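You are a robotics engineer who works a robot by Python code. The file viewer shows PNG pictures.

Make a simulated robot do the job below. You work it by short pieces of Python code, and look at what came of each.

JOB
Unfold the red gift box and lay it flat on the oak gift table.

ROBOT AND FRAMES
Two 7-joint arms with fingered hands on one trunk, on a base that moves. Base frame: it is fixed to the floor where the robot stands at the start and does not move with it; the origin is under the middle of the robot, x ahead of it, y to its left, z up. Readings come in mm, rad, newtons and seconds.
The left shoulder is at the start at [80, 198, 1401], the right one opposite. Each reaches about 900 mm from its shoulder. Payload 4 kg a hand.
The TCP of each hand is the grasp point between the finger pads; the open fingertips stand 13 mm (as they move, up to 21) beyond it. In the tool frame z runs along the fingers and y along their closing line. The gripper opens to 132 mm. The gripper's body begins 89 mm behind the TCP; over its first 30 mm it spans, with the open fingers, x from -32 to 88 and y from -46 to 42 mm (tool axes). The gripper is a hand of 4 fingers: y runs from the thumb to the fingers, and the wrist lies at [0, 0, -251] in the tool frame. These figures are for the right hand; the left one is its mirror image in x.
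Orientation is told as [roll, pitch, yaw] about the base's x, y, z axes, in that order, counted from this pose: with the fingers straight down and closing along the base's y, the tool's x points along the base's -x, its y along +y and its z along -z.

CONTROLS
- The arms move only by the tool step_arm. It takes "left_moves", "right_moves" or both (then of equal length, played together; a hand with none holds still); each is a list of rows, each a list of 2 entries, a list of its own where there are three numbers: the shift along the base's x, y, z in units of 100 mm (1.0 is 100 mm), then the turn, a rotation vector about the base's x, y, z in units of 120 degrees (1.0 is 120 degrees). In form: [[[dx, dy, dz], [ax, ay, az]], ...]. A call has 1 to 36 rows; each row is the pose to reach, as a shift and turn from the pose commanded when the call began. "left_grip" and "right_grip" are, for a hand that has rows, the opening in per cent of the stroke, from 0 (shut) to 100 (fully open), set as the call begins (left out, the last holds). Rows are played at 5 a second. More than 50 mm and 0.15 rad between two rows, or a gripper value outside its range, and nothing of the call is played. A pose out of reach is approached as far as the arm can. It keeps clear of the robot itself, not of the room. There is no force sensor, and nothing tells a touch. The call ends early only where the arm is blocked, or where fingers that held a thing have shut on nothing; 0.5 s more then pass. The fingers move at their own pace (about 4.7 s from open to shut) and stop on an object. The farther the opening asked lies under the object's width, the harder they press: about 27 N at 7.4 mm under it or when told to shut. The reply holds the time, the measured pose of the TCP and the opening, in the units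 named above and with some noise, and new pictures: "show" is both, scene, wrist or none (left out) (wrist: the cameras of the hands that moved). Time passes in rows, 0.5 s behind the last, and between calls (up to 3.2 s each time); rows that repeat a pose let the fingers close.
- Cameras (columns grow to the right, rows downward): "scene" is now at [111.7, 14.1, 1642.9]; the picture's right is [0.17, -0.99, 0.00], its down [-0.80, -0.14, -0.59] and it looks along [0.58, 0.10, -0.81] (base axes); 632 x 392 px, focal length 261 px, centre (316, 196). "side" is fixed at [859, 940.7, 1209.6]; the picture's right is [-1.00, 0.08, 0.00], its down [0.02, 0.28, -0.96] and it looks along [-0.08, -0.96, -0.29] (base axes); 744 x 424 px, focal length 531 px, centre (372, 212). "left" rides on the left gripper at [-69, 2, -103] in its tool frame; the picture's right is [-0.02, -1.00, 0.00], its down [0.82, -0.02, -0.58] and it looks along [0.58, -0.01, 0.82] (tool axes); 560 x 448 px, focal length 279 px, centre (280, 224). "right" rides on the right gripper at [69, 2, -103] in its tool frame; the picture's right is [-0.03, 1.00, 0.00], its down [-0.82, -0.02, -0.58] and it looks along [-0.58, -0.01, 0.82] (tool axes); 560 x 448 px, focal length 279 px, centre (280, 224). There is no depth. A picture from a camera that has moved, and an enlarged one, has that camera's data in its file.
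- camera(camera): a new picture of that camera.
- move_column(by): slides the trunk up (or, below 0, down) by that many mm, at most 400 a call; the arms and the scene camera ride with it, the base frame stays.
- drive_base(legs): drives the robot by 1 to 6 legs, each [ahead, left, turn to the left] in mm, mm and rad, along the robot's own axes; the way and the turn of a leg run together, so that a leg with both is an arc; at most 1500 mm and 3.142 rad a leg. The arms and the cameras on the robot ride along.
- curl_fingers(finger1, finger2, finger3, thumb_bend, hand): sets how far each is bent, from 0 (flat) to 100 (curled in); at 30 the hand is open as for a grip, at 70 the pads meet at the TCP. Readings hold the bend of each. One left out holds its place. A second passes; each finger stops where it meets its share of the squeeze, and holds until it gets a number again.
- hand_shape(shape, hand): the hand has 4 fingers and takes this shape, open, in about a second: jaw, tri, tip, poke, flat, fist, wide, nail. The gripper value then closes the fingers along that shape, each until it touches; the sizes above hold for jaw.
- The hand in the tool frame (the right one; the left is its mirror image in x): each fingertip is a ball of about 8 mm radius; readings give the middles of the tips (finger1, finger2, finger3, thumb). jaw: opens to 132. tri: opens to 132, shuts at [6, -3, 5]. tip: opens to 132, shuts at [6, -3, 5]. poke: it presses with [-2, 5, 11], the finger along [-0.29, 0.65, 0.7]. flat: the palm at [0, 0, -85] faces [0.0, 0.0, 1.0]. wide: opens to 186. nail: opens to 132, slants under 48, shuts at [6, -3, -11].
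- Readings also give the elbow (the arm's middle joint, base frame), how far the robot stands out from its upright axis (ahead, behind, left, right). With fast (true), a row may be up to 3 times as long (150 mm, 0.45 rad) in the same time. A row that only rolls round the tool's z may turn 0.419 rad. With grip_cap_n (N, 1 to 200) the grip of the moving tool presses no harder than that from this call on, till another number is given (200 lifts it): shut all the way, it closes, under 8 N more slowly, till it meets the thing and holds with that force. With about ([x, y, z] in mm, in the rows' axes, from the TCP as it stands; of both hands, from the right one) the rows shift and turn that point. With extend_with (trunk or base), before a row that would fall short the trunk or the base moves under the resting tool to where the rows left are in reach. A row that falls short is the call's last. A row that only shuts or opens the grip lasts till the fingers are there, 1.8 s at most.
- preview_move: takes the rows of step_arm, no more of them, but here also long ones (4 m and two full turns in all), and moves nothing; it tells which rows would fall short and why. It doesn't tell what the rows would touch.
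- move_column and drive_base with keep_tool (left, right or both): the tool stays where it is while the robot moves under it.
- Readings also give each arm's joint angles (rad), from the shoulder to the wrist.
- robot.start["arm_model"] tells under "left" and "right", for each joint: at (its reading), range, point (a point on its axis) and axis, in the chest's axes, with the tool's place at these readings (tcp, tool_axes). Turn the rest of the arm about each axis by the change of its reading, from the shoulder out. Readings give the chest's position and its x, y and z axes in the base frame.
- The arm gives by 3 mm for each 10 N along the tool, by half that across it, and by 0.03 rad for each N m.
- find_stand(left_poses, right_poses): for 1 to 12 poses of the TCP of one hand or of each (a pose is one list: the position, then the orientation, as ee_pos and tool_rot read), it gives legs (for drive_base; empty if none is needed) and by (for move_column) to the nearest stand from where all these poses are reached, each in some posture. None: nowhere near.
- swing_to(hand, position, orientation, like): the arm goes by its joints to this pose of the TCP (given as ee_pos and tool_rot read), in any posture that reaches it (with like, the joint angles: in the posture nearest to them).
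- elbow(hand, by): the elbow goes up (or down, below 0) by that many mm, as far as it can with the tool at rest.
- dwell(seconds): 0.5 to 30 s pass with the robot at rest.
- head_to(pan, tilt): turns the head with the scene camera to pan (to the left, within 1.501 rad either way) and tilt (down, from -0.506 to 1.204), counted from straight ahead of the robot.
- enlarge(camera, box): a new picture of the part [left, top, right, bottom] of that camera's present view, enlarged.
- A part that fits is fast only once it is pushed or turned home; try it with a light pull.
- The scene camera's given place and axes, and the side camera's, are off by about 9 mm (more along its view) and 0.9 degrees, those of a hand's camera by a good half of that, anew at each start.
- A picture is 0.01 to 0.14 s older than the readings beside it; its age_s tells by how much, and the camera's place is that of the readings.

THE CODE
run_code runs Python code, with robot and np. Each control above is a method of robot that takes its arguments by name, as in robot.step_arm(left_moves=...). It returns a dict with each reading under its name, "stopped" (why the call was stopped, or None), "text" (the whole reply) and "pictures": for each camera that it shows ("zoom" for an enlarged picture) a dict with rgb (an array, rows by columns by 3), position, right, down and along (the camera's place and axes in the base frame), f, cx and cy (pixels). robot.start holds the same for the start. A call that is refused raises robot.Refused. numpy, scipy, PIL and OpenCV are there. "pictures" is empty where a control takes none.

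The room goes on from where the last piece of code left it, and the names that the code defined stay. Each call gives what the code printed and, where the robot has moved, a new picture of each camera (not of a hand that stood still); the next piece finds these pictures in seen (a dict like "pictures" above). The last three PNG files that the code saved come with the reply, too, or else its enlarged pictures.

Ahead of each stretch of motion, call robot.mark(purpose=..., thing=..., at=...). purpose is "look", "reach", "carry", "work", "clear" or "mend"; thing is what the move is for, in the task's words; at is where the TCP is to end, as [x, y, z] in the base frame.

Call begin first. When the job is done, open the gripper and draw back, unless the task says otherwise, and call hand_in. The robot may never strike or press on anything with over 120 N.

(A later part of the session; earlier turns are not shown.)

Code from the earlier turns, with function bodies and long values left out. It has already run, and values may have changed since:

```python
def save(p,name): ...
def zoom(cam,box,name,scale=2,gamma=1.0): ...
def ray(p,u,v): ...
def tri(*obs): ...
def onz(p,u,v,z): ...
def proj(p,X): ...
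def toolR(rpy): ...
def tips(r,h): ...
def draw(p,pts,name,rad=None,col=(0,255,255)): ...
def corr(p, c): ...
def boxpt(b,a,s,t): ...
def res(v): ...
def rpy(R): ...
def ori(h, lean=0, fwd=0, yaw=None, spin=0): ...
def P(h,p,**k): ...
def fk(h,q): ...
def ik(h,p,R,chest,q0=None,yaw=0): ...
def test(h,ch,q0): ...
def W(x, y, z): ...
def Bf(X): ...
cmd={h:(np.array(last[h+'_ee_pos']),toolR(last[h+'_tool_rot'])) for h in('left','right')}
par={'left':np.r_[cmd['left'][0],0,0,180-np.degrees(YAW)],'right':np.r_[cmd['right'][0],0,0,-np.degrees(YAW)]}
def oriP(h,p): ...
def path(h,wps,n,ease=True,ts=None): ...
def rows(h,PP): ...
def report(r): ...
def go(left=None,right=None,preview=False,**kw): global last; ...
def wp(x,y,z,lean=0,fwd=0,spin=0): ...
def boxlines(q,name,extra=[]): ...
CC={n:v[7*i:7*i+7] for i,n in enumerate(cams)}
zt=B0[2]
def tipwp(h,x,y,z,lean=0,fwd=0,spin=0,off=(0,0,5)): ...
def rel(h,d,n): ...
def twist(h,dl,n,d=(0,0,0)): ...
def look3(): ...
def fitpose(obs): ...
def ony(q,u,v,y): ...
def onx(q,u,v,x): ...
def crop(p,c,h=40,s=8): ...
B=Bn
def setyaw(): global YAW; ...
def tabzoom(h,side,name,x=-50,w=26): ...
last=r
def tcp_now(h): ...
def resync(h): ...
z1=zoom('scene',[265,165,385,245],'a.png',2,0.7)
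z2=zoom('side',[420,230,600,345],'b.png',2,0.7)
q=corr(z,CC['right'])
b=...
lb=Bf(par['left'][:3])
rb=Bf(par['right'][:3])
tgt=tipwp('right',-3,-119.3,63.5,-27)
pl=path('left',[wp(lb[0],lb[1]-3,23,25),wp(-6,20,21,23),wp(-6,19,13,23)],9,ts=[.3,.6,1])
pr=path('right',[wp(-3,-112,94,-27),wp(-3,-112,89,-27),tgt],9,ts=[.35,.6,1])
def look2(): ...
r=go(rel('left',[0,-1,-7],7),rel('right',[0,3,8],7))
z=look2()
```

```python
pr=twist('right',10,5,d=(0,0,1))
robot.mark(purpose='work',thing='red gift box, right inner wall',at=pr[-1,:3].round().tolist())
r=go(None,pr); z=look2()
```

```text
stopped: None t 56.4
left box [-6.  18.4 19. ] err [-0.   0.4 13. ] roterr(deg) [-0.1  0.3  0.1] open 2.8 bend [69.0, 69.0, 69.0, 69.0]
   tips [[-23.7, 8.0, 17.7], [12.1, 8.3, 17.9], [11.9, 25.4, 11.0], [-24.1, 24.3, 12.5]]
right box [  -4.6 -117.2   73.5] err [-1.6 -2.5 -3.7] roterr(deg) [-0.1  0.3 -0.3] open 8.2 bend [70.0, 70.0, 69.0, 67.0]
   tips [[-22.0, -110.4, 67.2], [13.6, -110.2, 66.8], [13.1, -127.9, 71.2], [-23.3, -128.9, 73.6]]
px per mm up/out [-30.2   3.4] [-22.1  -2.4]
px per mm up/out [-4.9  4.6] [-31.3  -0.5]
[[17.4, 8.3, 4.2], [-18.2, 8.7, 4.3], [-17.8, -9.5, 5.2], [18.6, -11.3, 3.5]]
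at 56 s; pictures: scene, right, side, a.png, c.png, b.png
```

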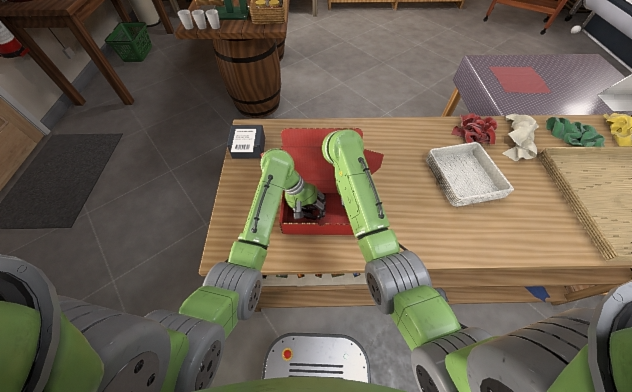

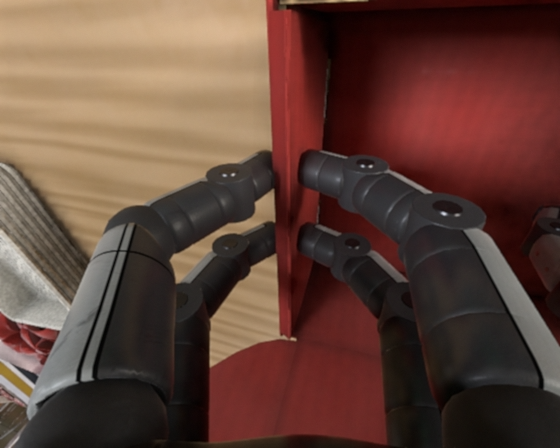

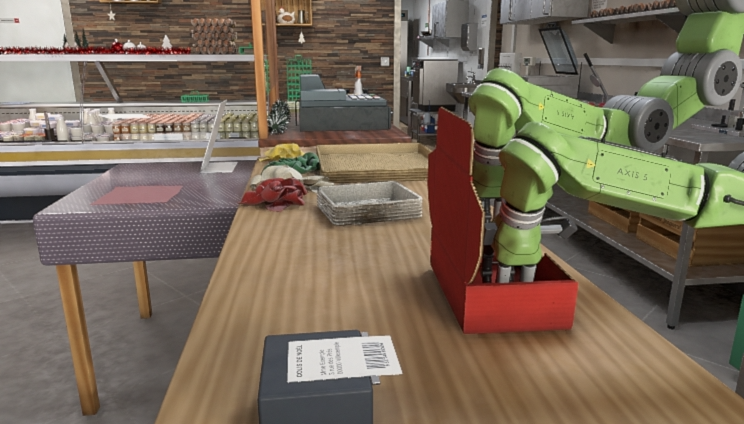

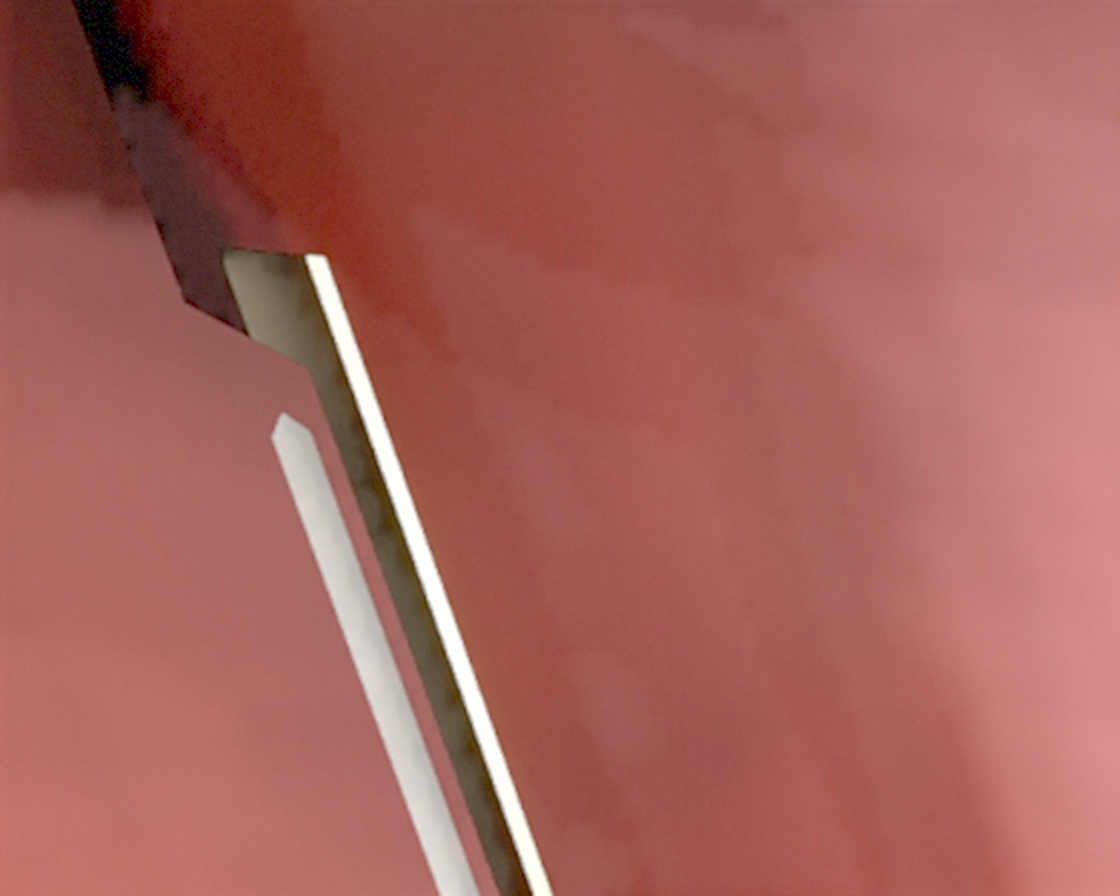

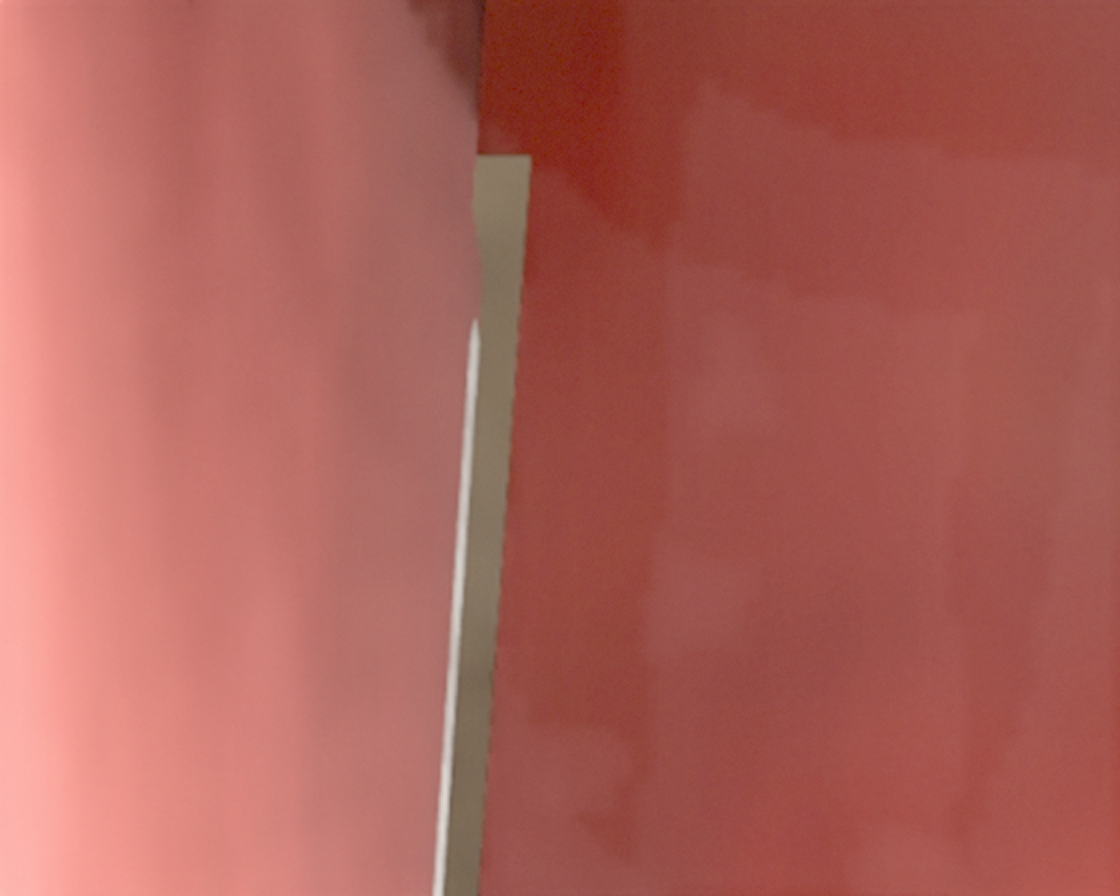

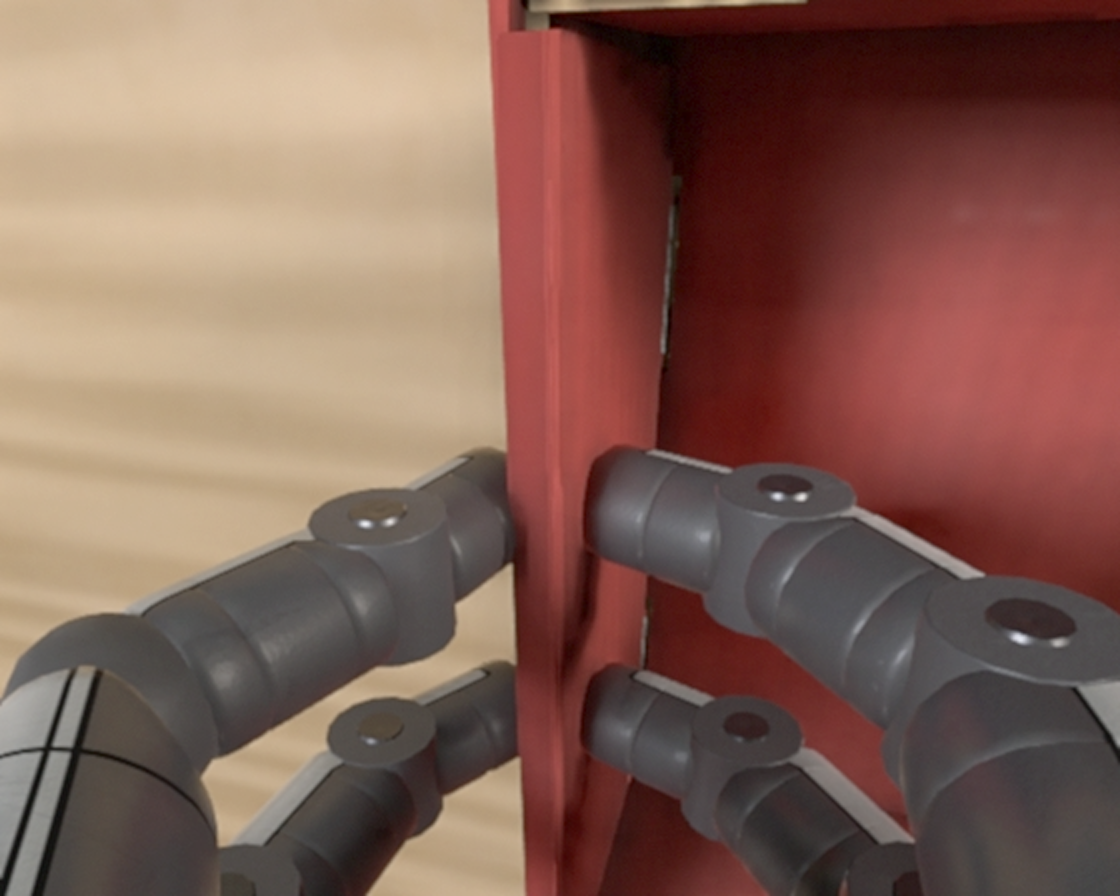

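```python
pr=twist('right',19,7,d=(0,-1,-2))
robot.mark(purpose='work',thing='red gift box, right inner wall',at=pr[-1,:3].round().tolist())
r=go(None,pr); z=look2()
```

```text
stopped: None t 58.3
left box [-4.5 18.3 18.3] err [ 1.5  0.3 12.3] roterr(deg) [-0.2  0.3  0.1] open 3.1 bend [69.0, 69.0, 69.0, 69.0]
   tips [[-22.2, 7.9, 17.0], [13.6, 8.2, 17.3], [13.4, 25.3, 10.3], [-23.1, 24.2, 10.8]]
right box [  -4.3 -120.4   72. ] err [-1.2 -3.2 -3.4] roterr(deg) [-0.6  0.4 -0.1] open 8.9 bend [69.0, 69.0, 70.0, 67.0]
   tips [[-22.4, -111.3, 67.2], [13.6, -110.4, 67.1], [13.8, -129.6, 66.6], [-23.0, -129.0, 68.2]]
px per mm up/out [-30.2   3.2] [-22.   -2.4]
px per mm up/out [1.8 4.2] [-30.9   1. ]
[[18.1, 8.9, 5.2], [-17.9, 9.9, 5.0], [-18.1, -9.3, 5.1], [18.7, -8.7, 3.7]]
at 58 s; pictures: scene, right, side, a.png, c.png, b.png
```

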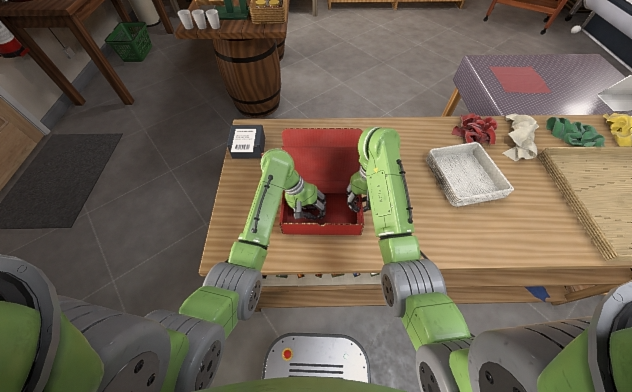

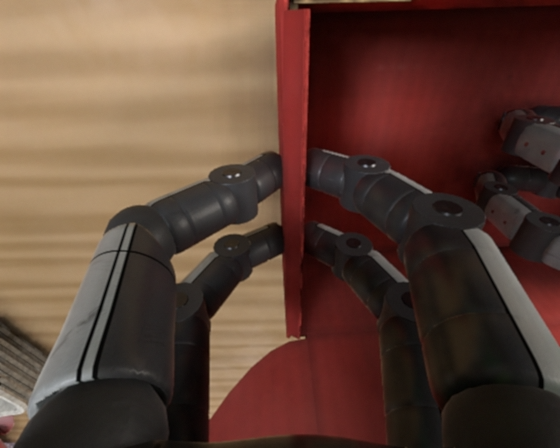

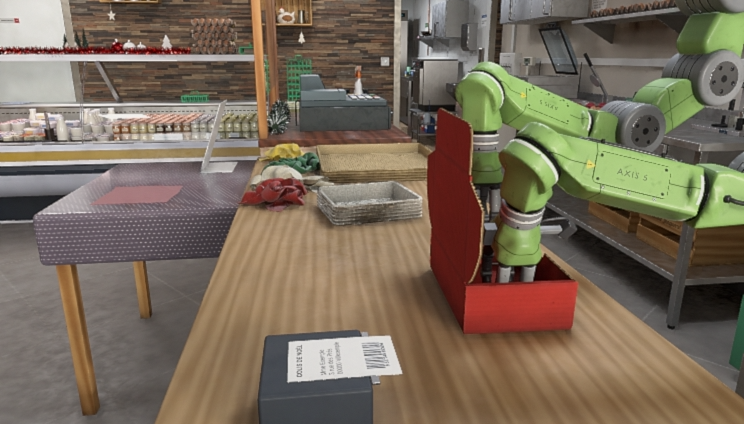

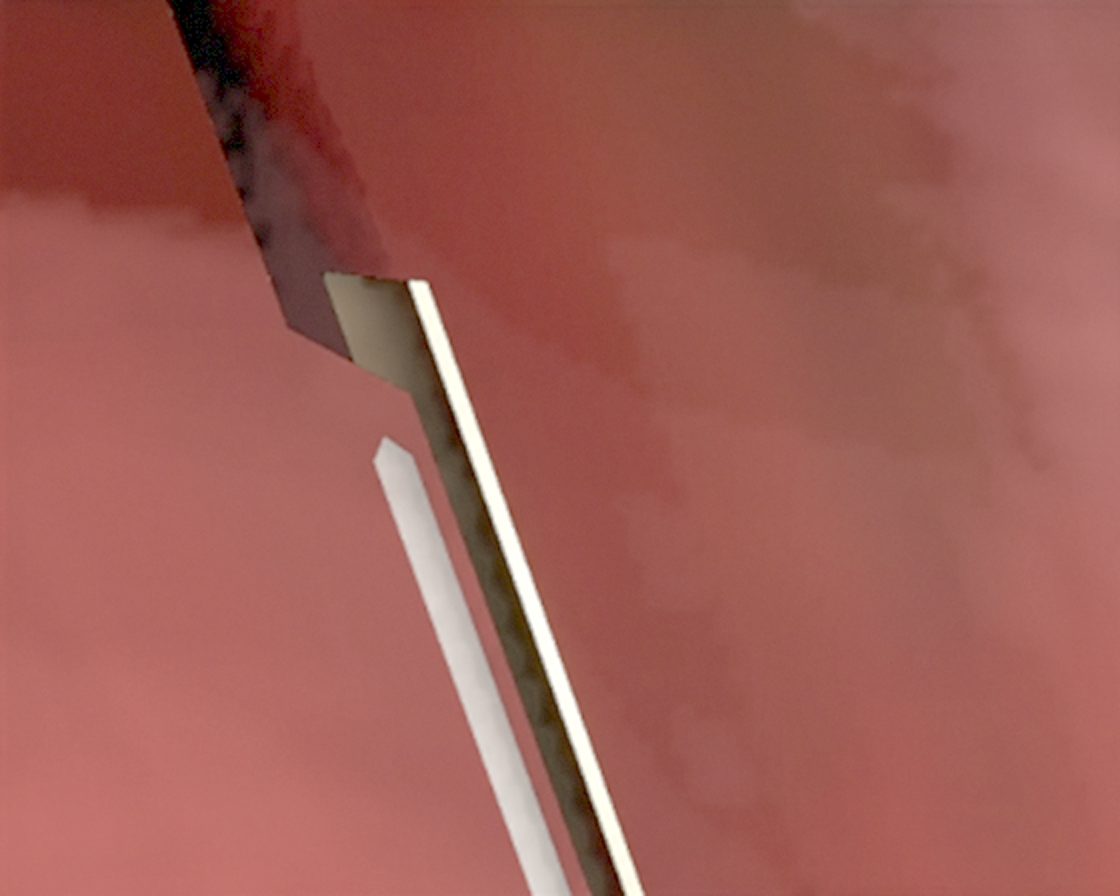

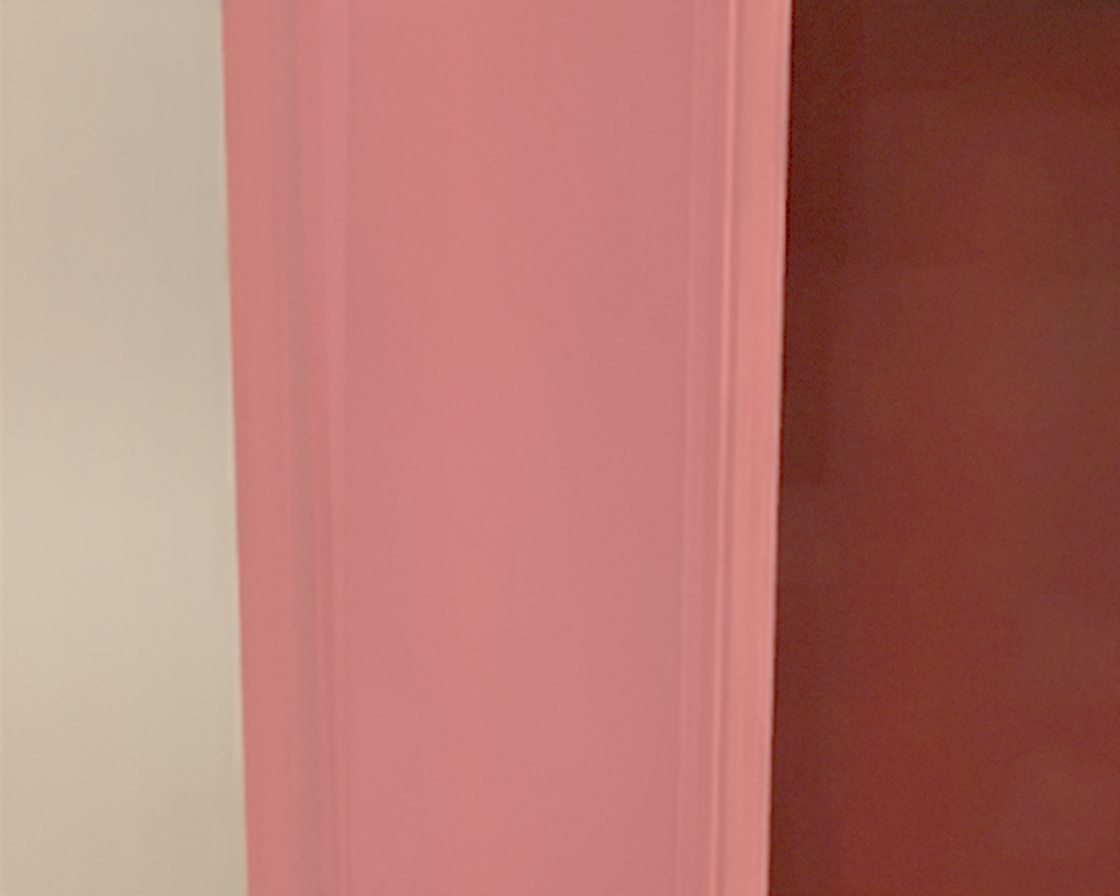

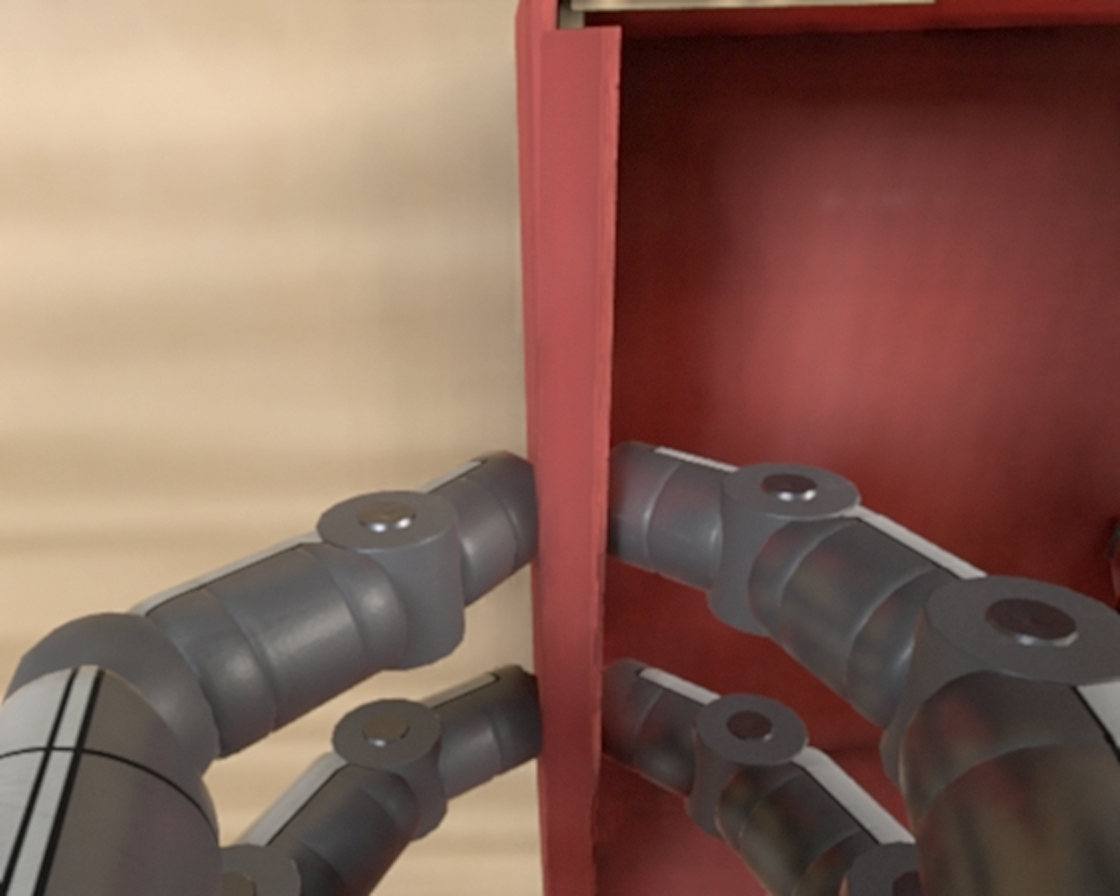

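```python
pr=twist('right',8,9,d=(0,-4,9))
robot.mark(purpose='work',thing='red gift box, right inner wall',at=pr[-1,:3].round().tolist())
r=go(None,pr,grip_cap_n=8,right_grip=0); tabzoom('left',-1,'a.png',w=40); z=zoom('right',[140,0,440,300],'b.png',2,0.7); print(last['right_fingertips'])
```

```text
stopped: None t 60.6
left box [-4.8 16.8 20.3] err [ 1.3 -1.2 14.3] roterr(deg) [-0.7 -0.1  0.1] open 2.4 bend [69.0, 69.0, 70.0, 72.0]
   tips [[-22.4, 6.4, 18.9], [13.4, 6.7, 19.5], [12.9, 22.4, 11.8], [-23.6, 22.2, 13.1]]
right box [  -4.1 -122.7   81. ] err [-1.1 -1.  -3.3] roterr(deg) [-0.3  0.3 -0.3] open 7.4 bend [69.0, 69.0, 69.0, 67.0]
   tips [[-23.3, -111.5, 78.1], [13.9, -112.2, 77.7], [13.2, -131.7, 74.4], [-22.5, -133.1, 75.5]]
px per mm up/out [-19.4   2.2] [-14.2  -1.5]
[[19.3, 10.4, 4.8], [-17.9, 9.9, 5.0], [-17.4, -9.9, 4.9], [18.3, -11.3, 3.7]]
at 61 s; pictures: scene, right, side, a.png, b.png
```

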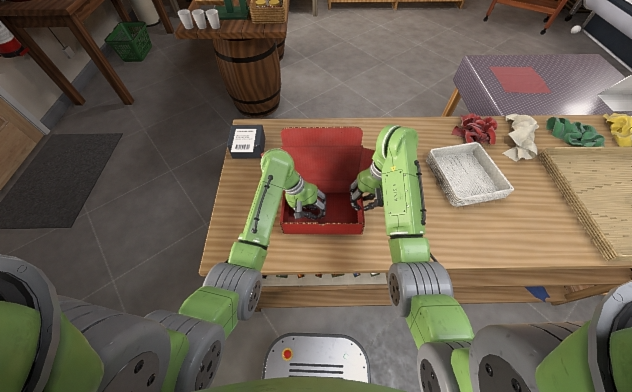

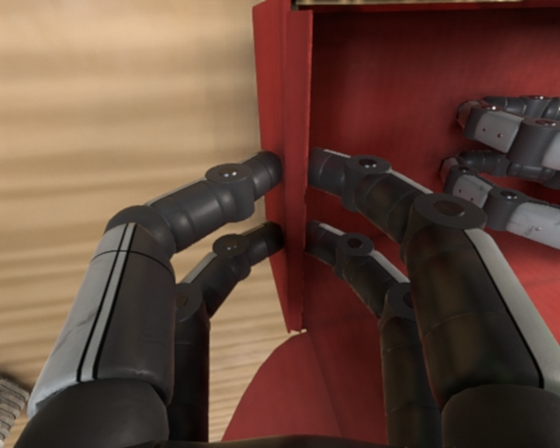

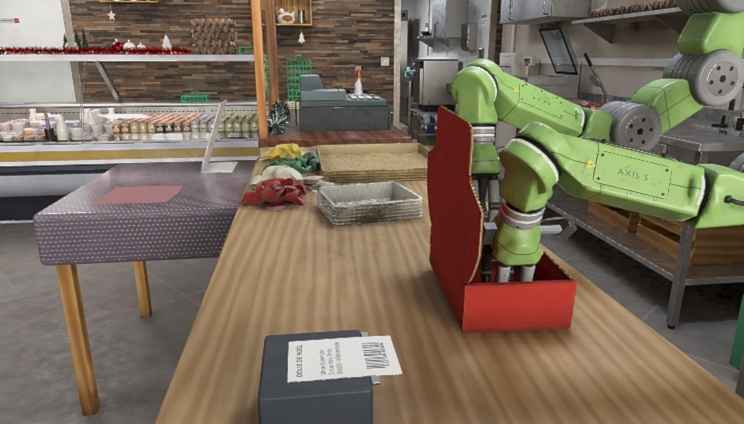

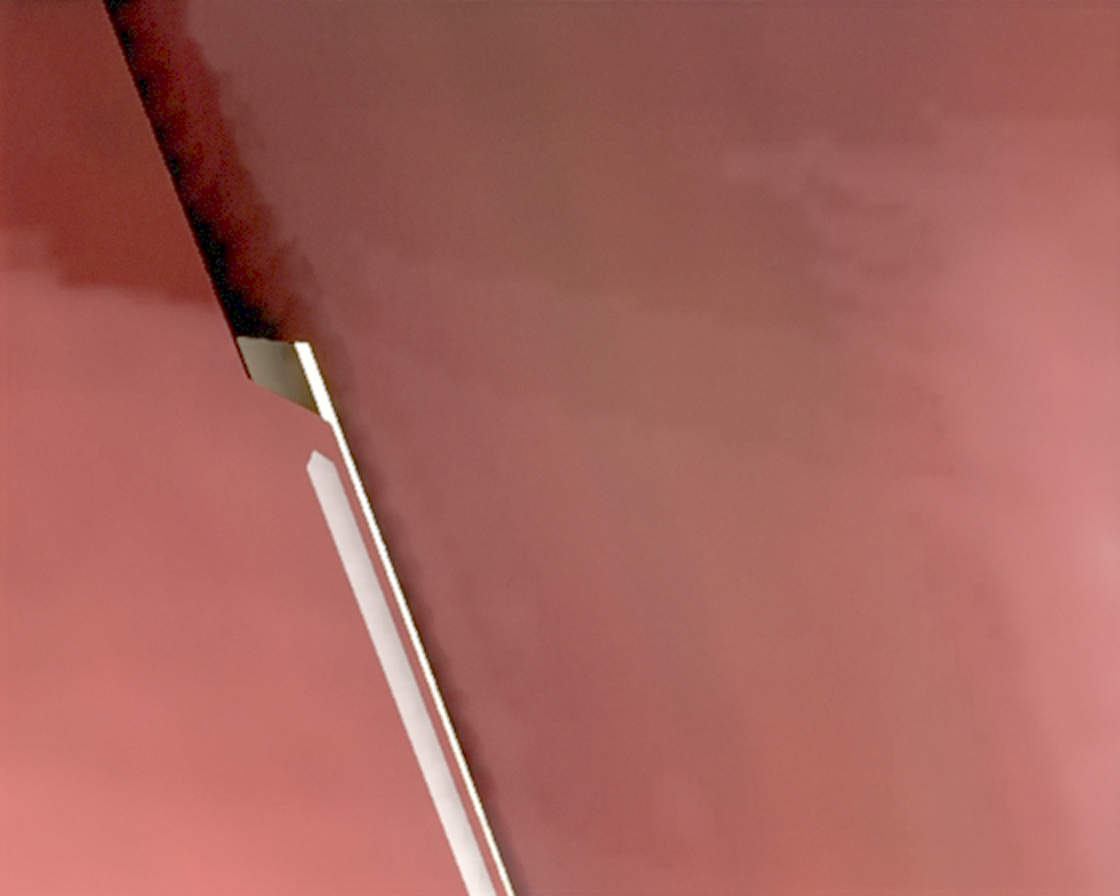

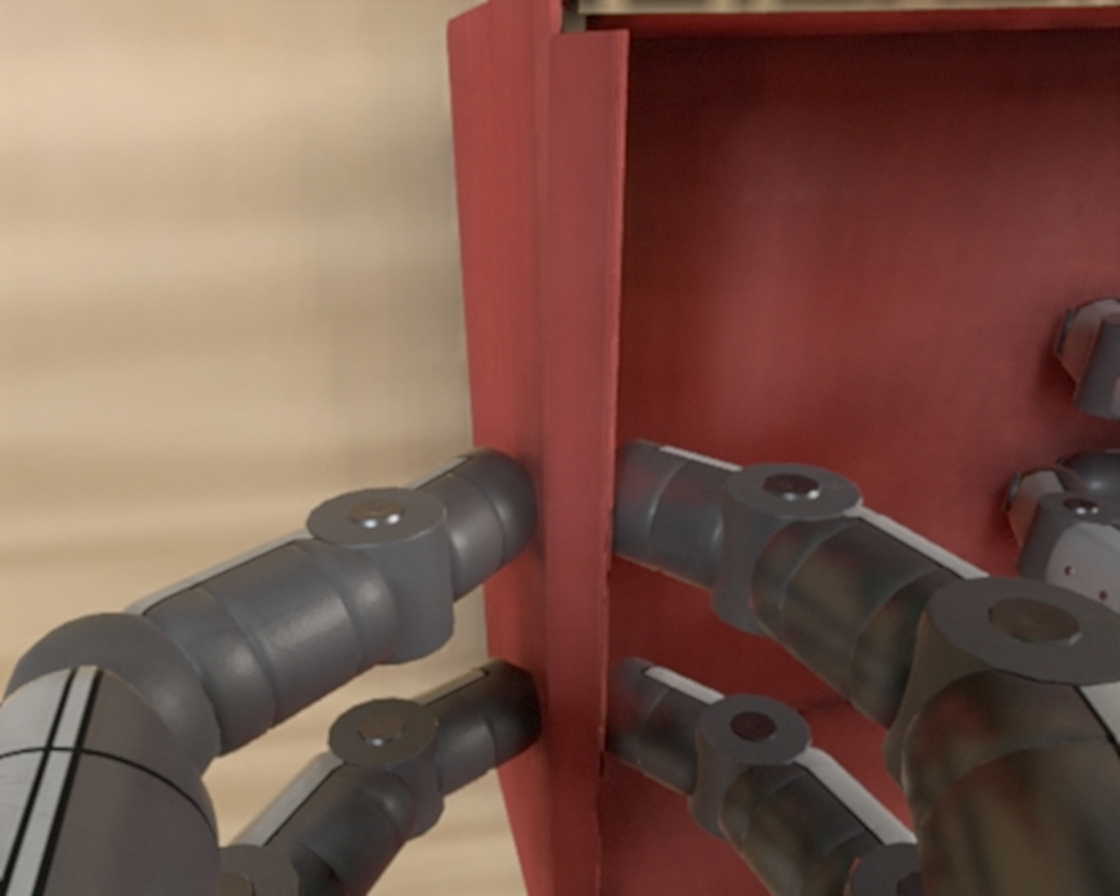

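```python
z1=zoom('scene',[345,190,372,238],'a.png',2,0.5)
z2=zoom('side',[425,235,505,285],'b.png',2,0.5)
q=corr(z2,CC['side']); print([proj(q,W(80,-124.5,zz)) for zz in(0,10)])
z3=zoom('right',[270,0,330,48],'c.png',2,0.5)
```

```text
[array([150.6, 560.1]), array([153.3, 475.3])]
at 61 s; pictures: a.png, b.png, c.png
```

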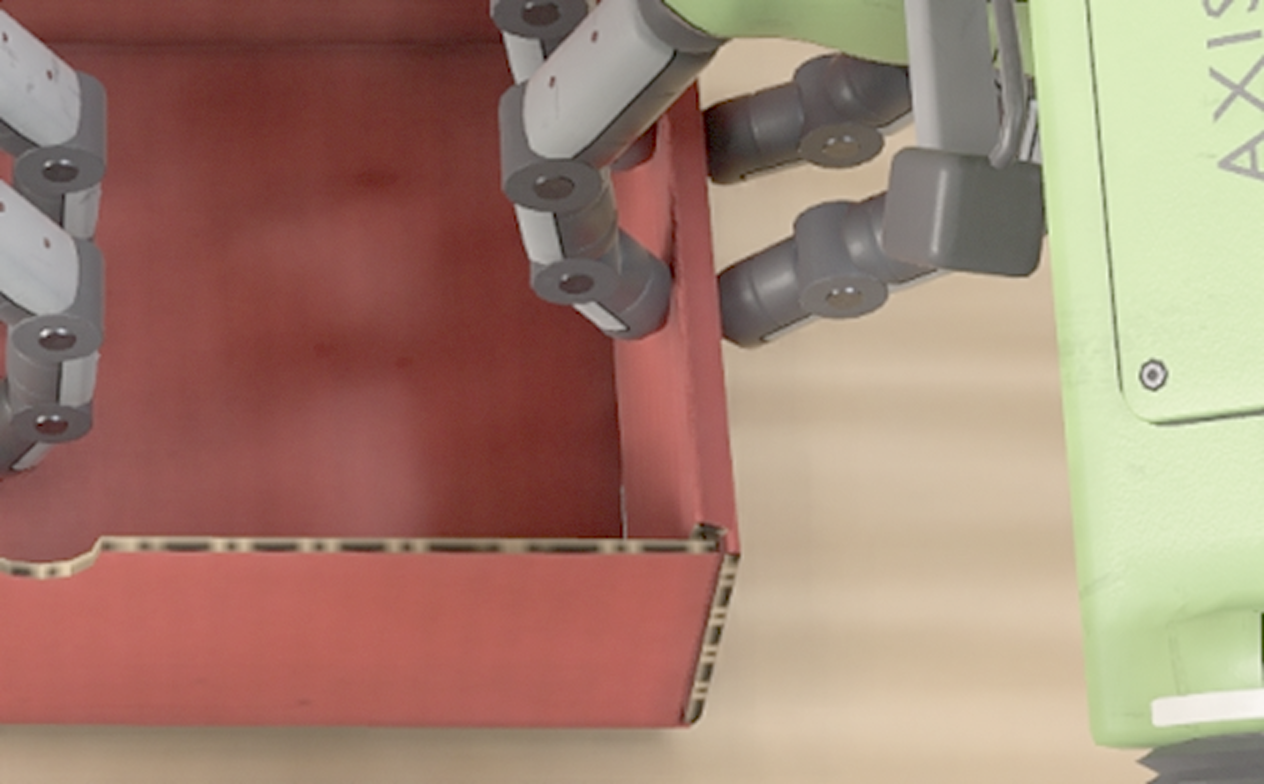

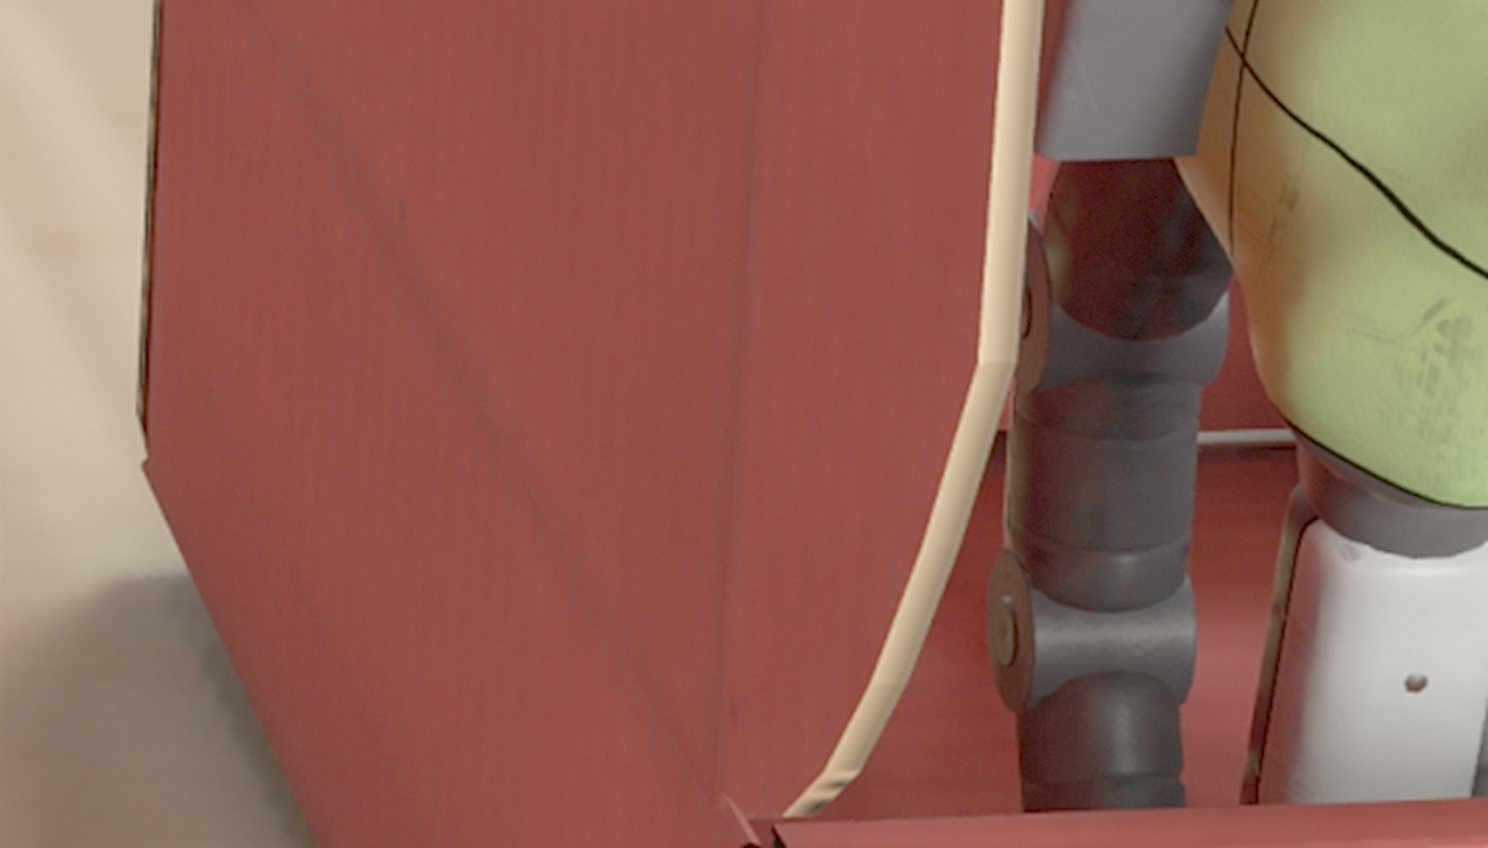

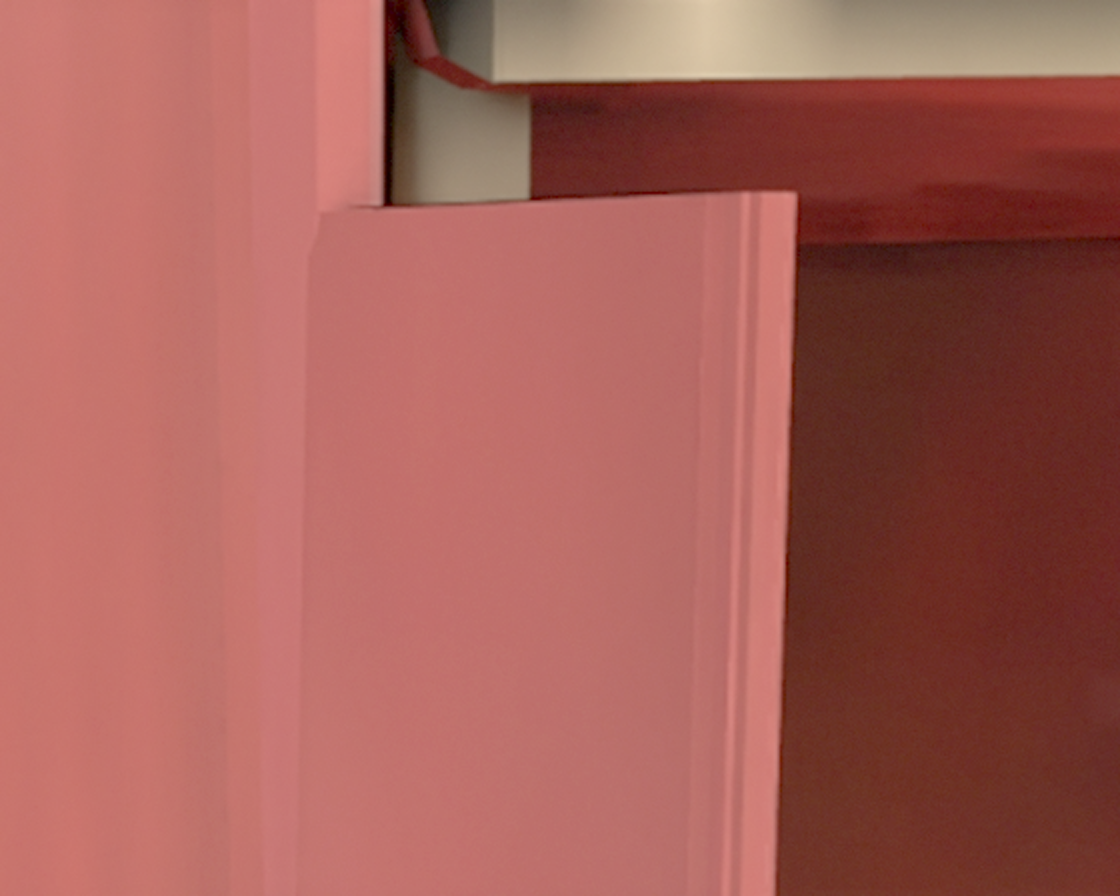

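```python
r=go(rel('left',[0,0,-1.5],6),rel('right',[0,-2.5,-0.5],6),grip_cap_n=5,right_grip=0); tabzoom('left',-1,'a.png',w=50); z=zoom('right',[140,0,440,300],'b.png',2,0.7); print(last['right_fingertips'])
z2=zoom('side',[425,235,505,285],'c.png',2,0.5)
```

```text
stopped: None t 62.3
left box [-4.2 16.6 18.3] err [ 1.9 -1.4 13.8] roterr(deg) [-0.4 -0.1  0.1] open 2.0 bend [69.0, 69.0, 69.0, 69.0]
   tips [[-21.8, 6.2, 16.9], [14.0, 6.4, 17.4], [13.7, 23.8, 8.4], [-21.8, 22.8, 9.6]]
right box [  -2.4 -127.1   86.2] err [ 0.6 -2.9  2.4] roterr(deg) [-0.1 -0.1 -0.2] open 5.6 bend [71.0, 71.0, 70.0, 68.0]
   tips [[-20.4, -120.9, 85.1], [15.2, -121.0, 83.8], [15.8, -134.4, 79.8], [-20.8, -134.6, 80.5]]
px per mm up/out [-15.8   1.8] [-11.5  -1.3]
[[18.0, 5.8, 2.1], [-17.6, 5.6, 3.4], [-18.2, -8.3, 5.1], [18.4, -8.4, 4.3]]
at 62 s; pictures: scene, right, side, a.png, b.png, c.png
```

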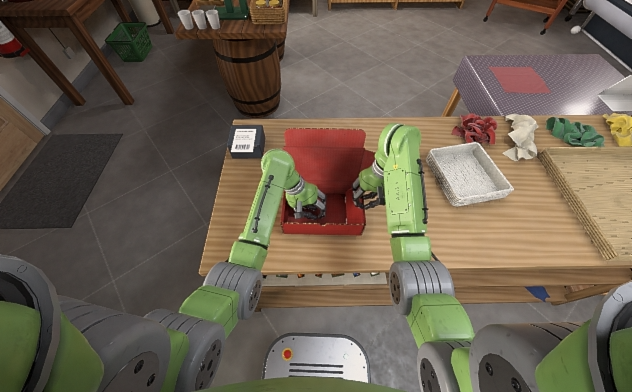

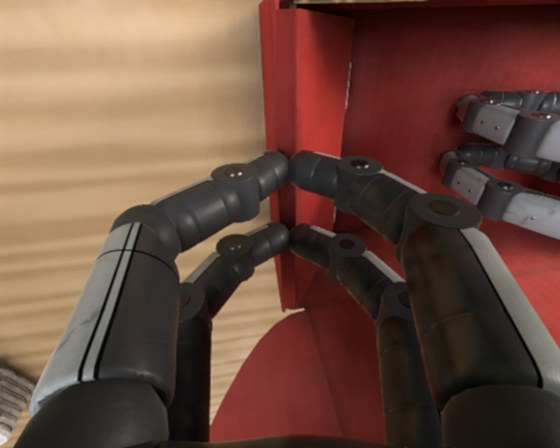

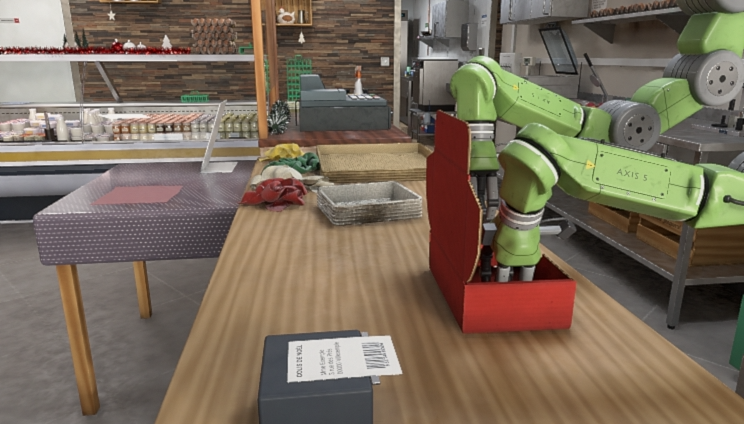

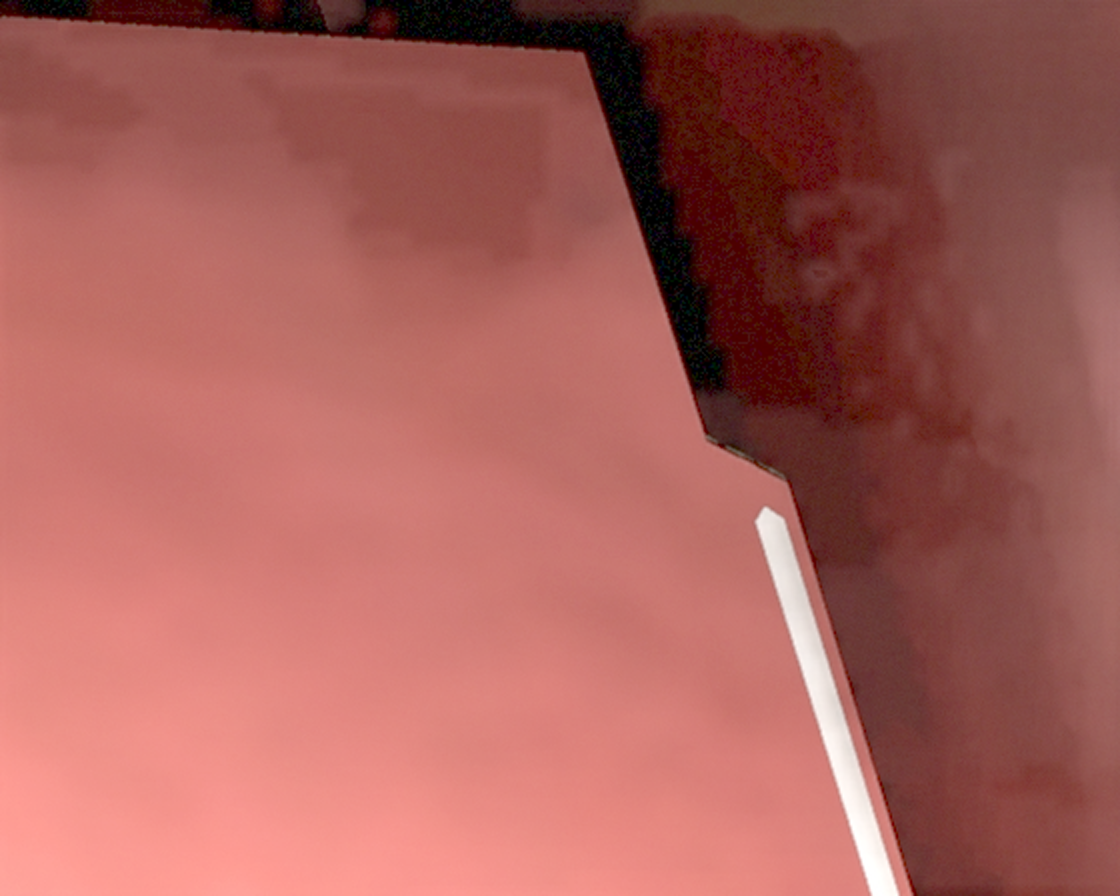

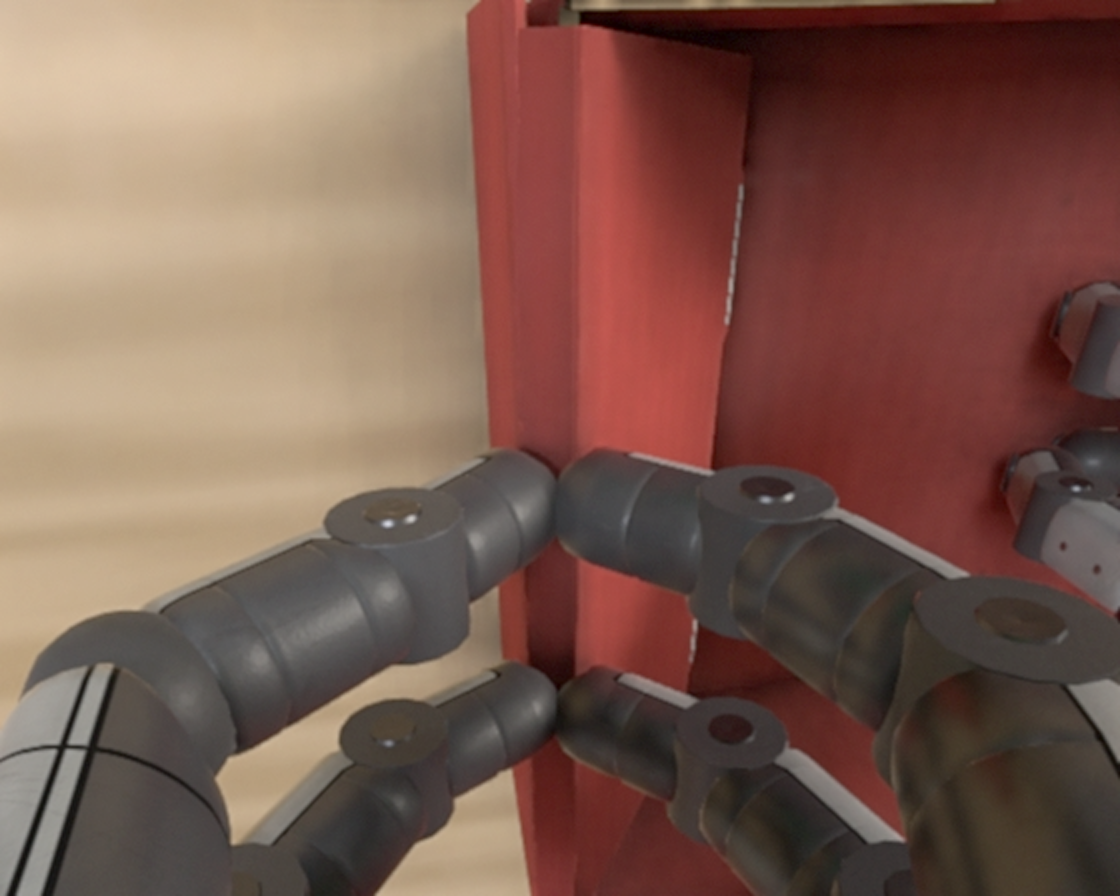

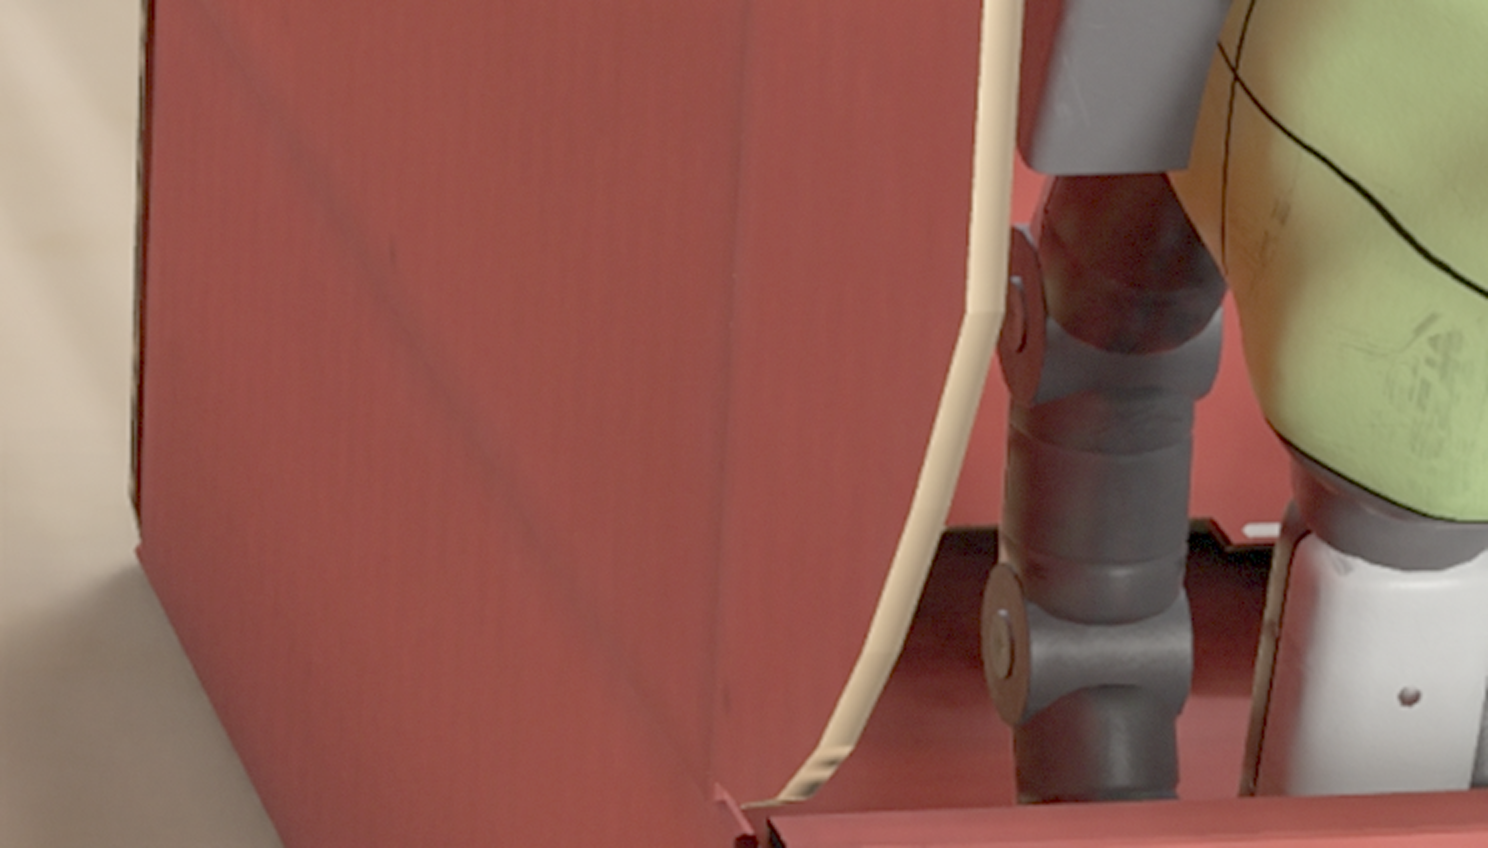

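```python
z1=zoom('scene',[265,165,385,245],'a.png',2,0.7)
z2=zoom('side',[420,230,600,345],'b.png',2,0.7)
z3=zoom('left',[0,0,200,340],'c.png',2,0.6)
```

```text
at 62 s; pictures: a.png, b.png, c.png
```

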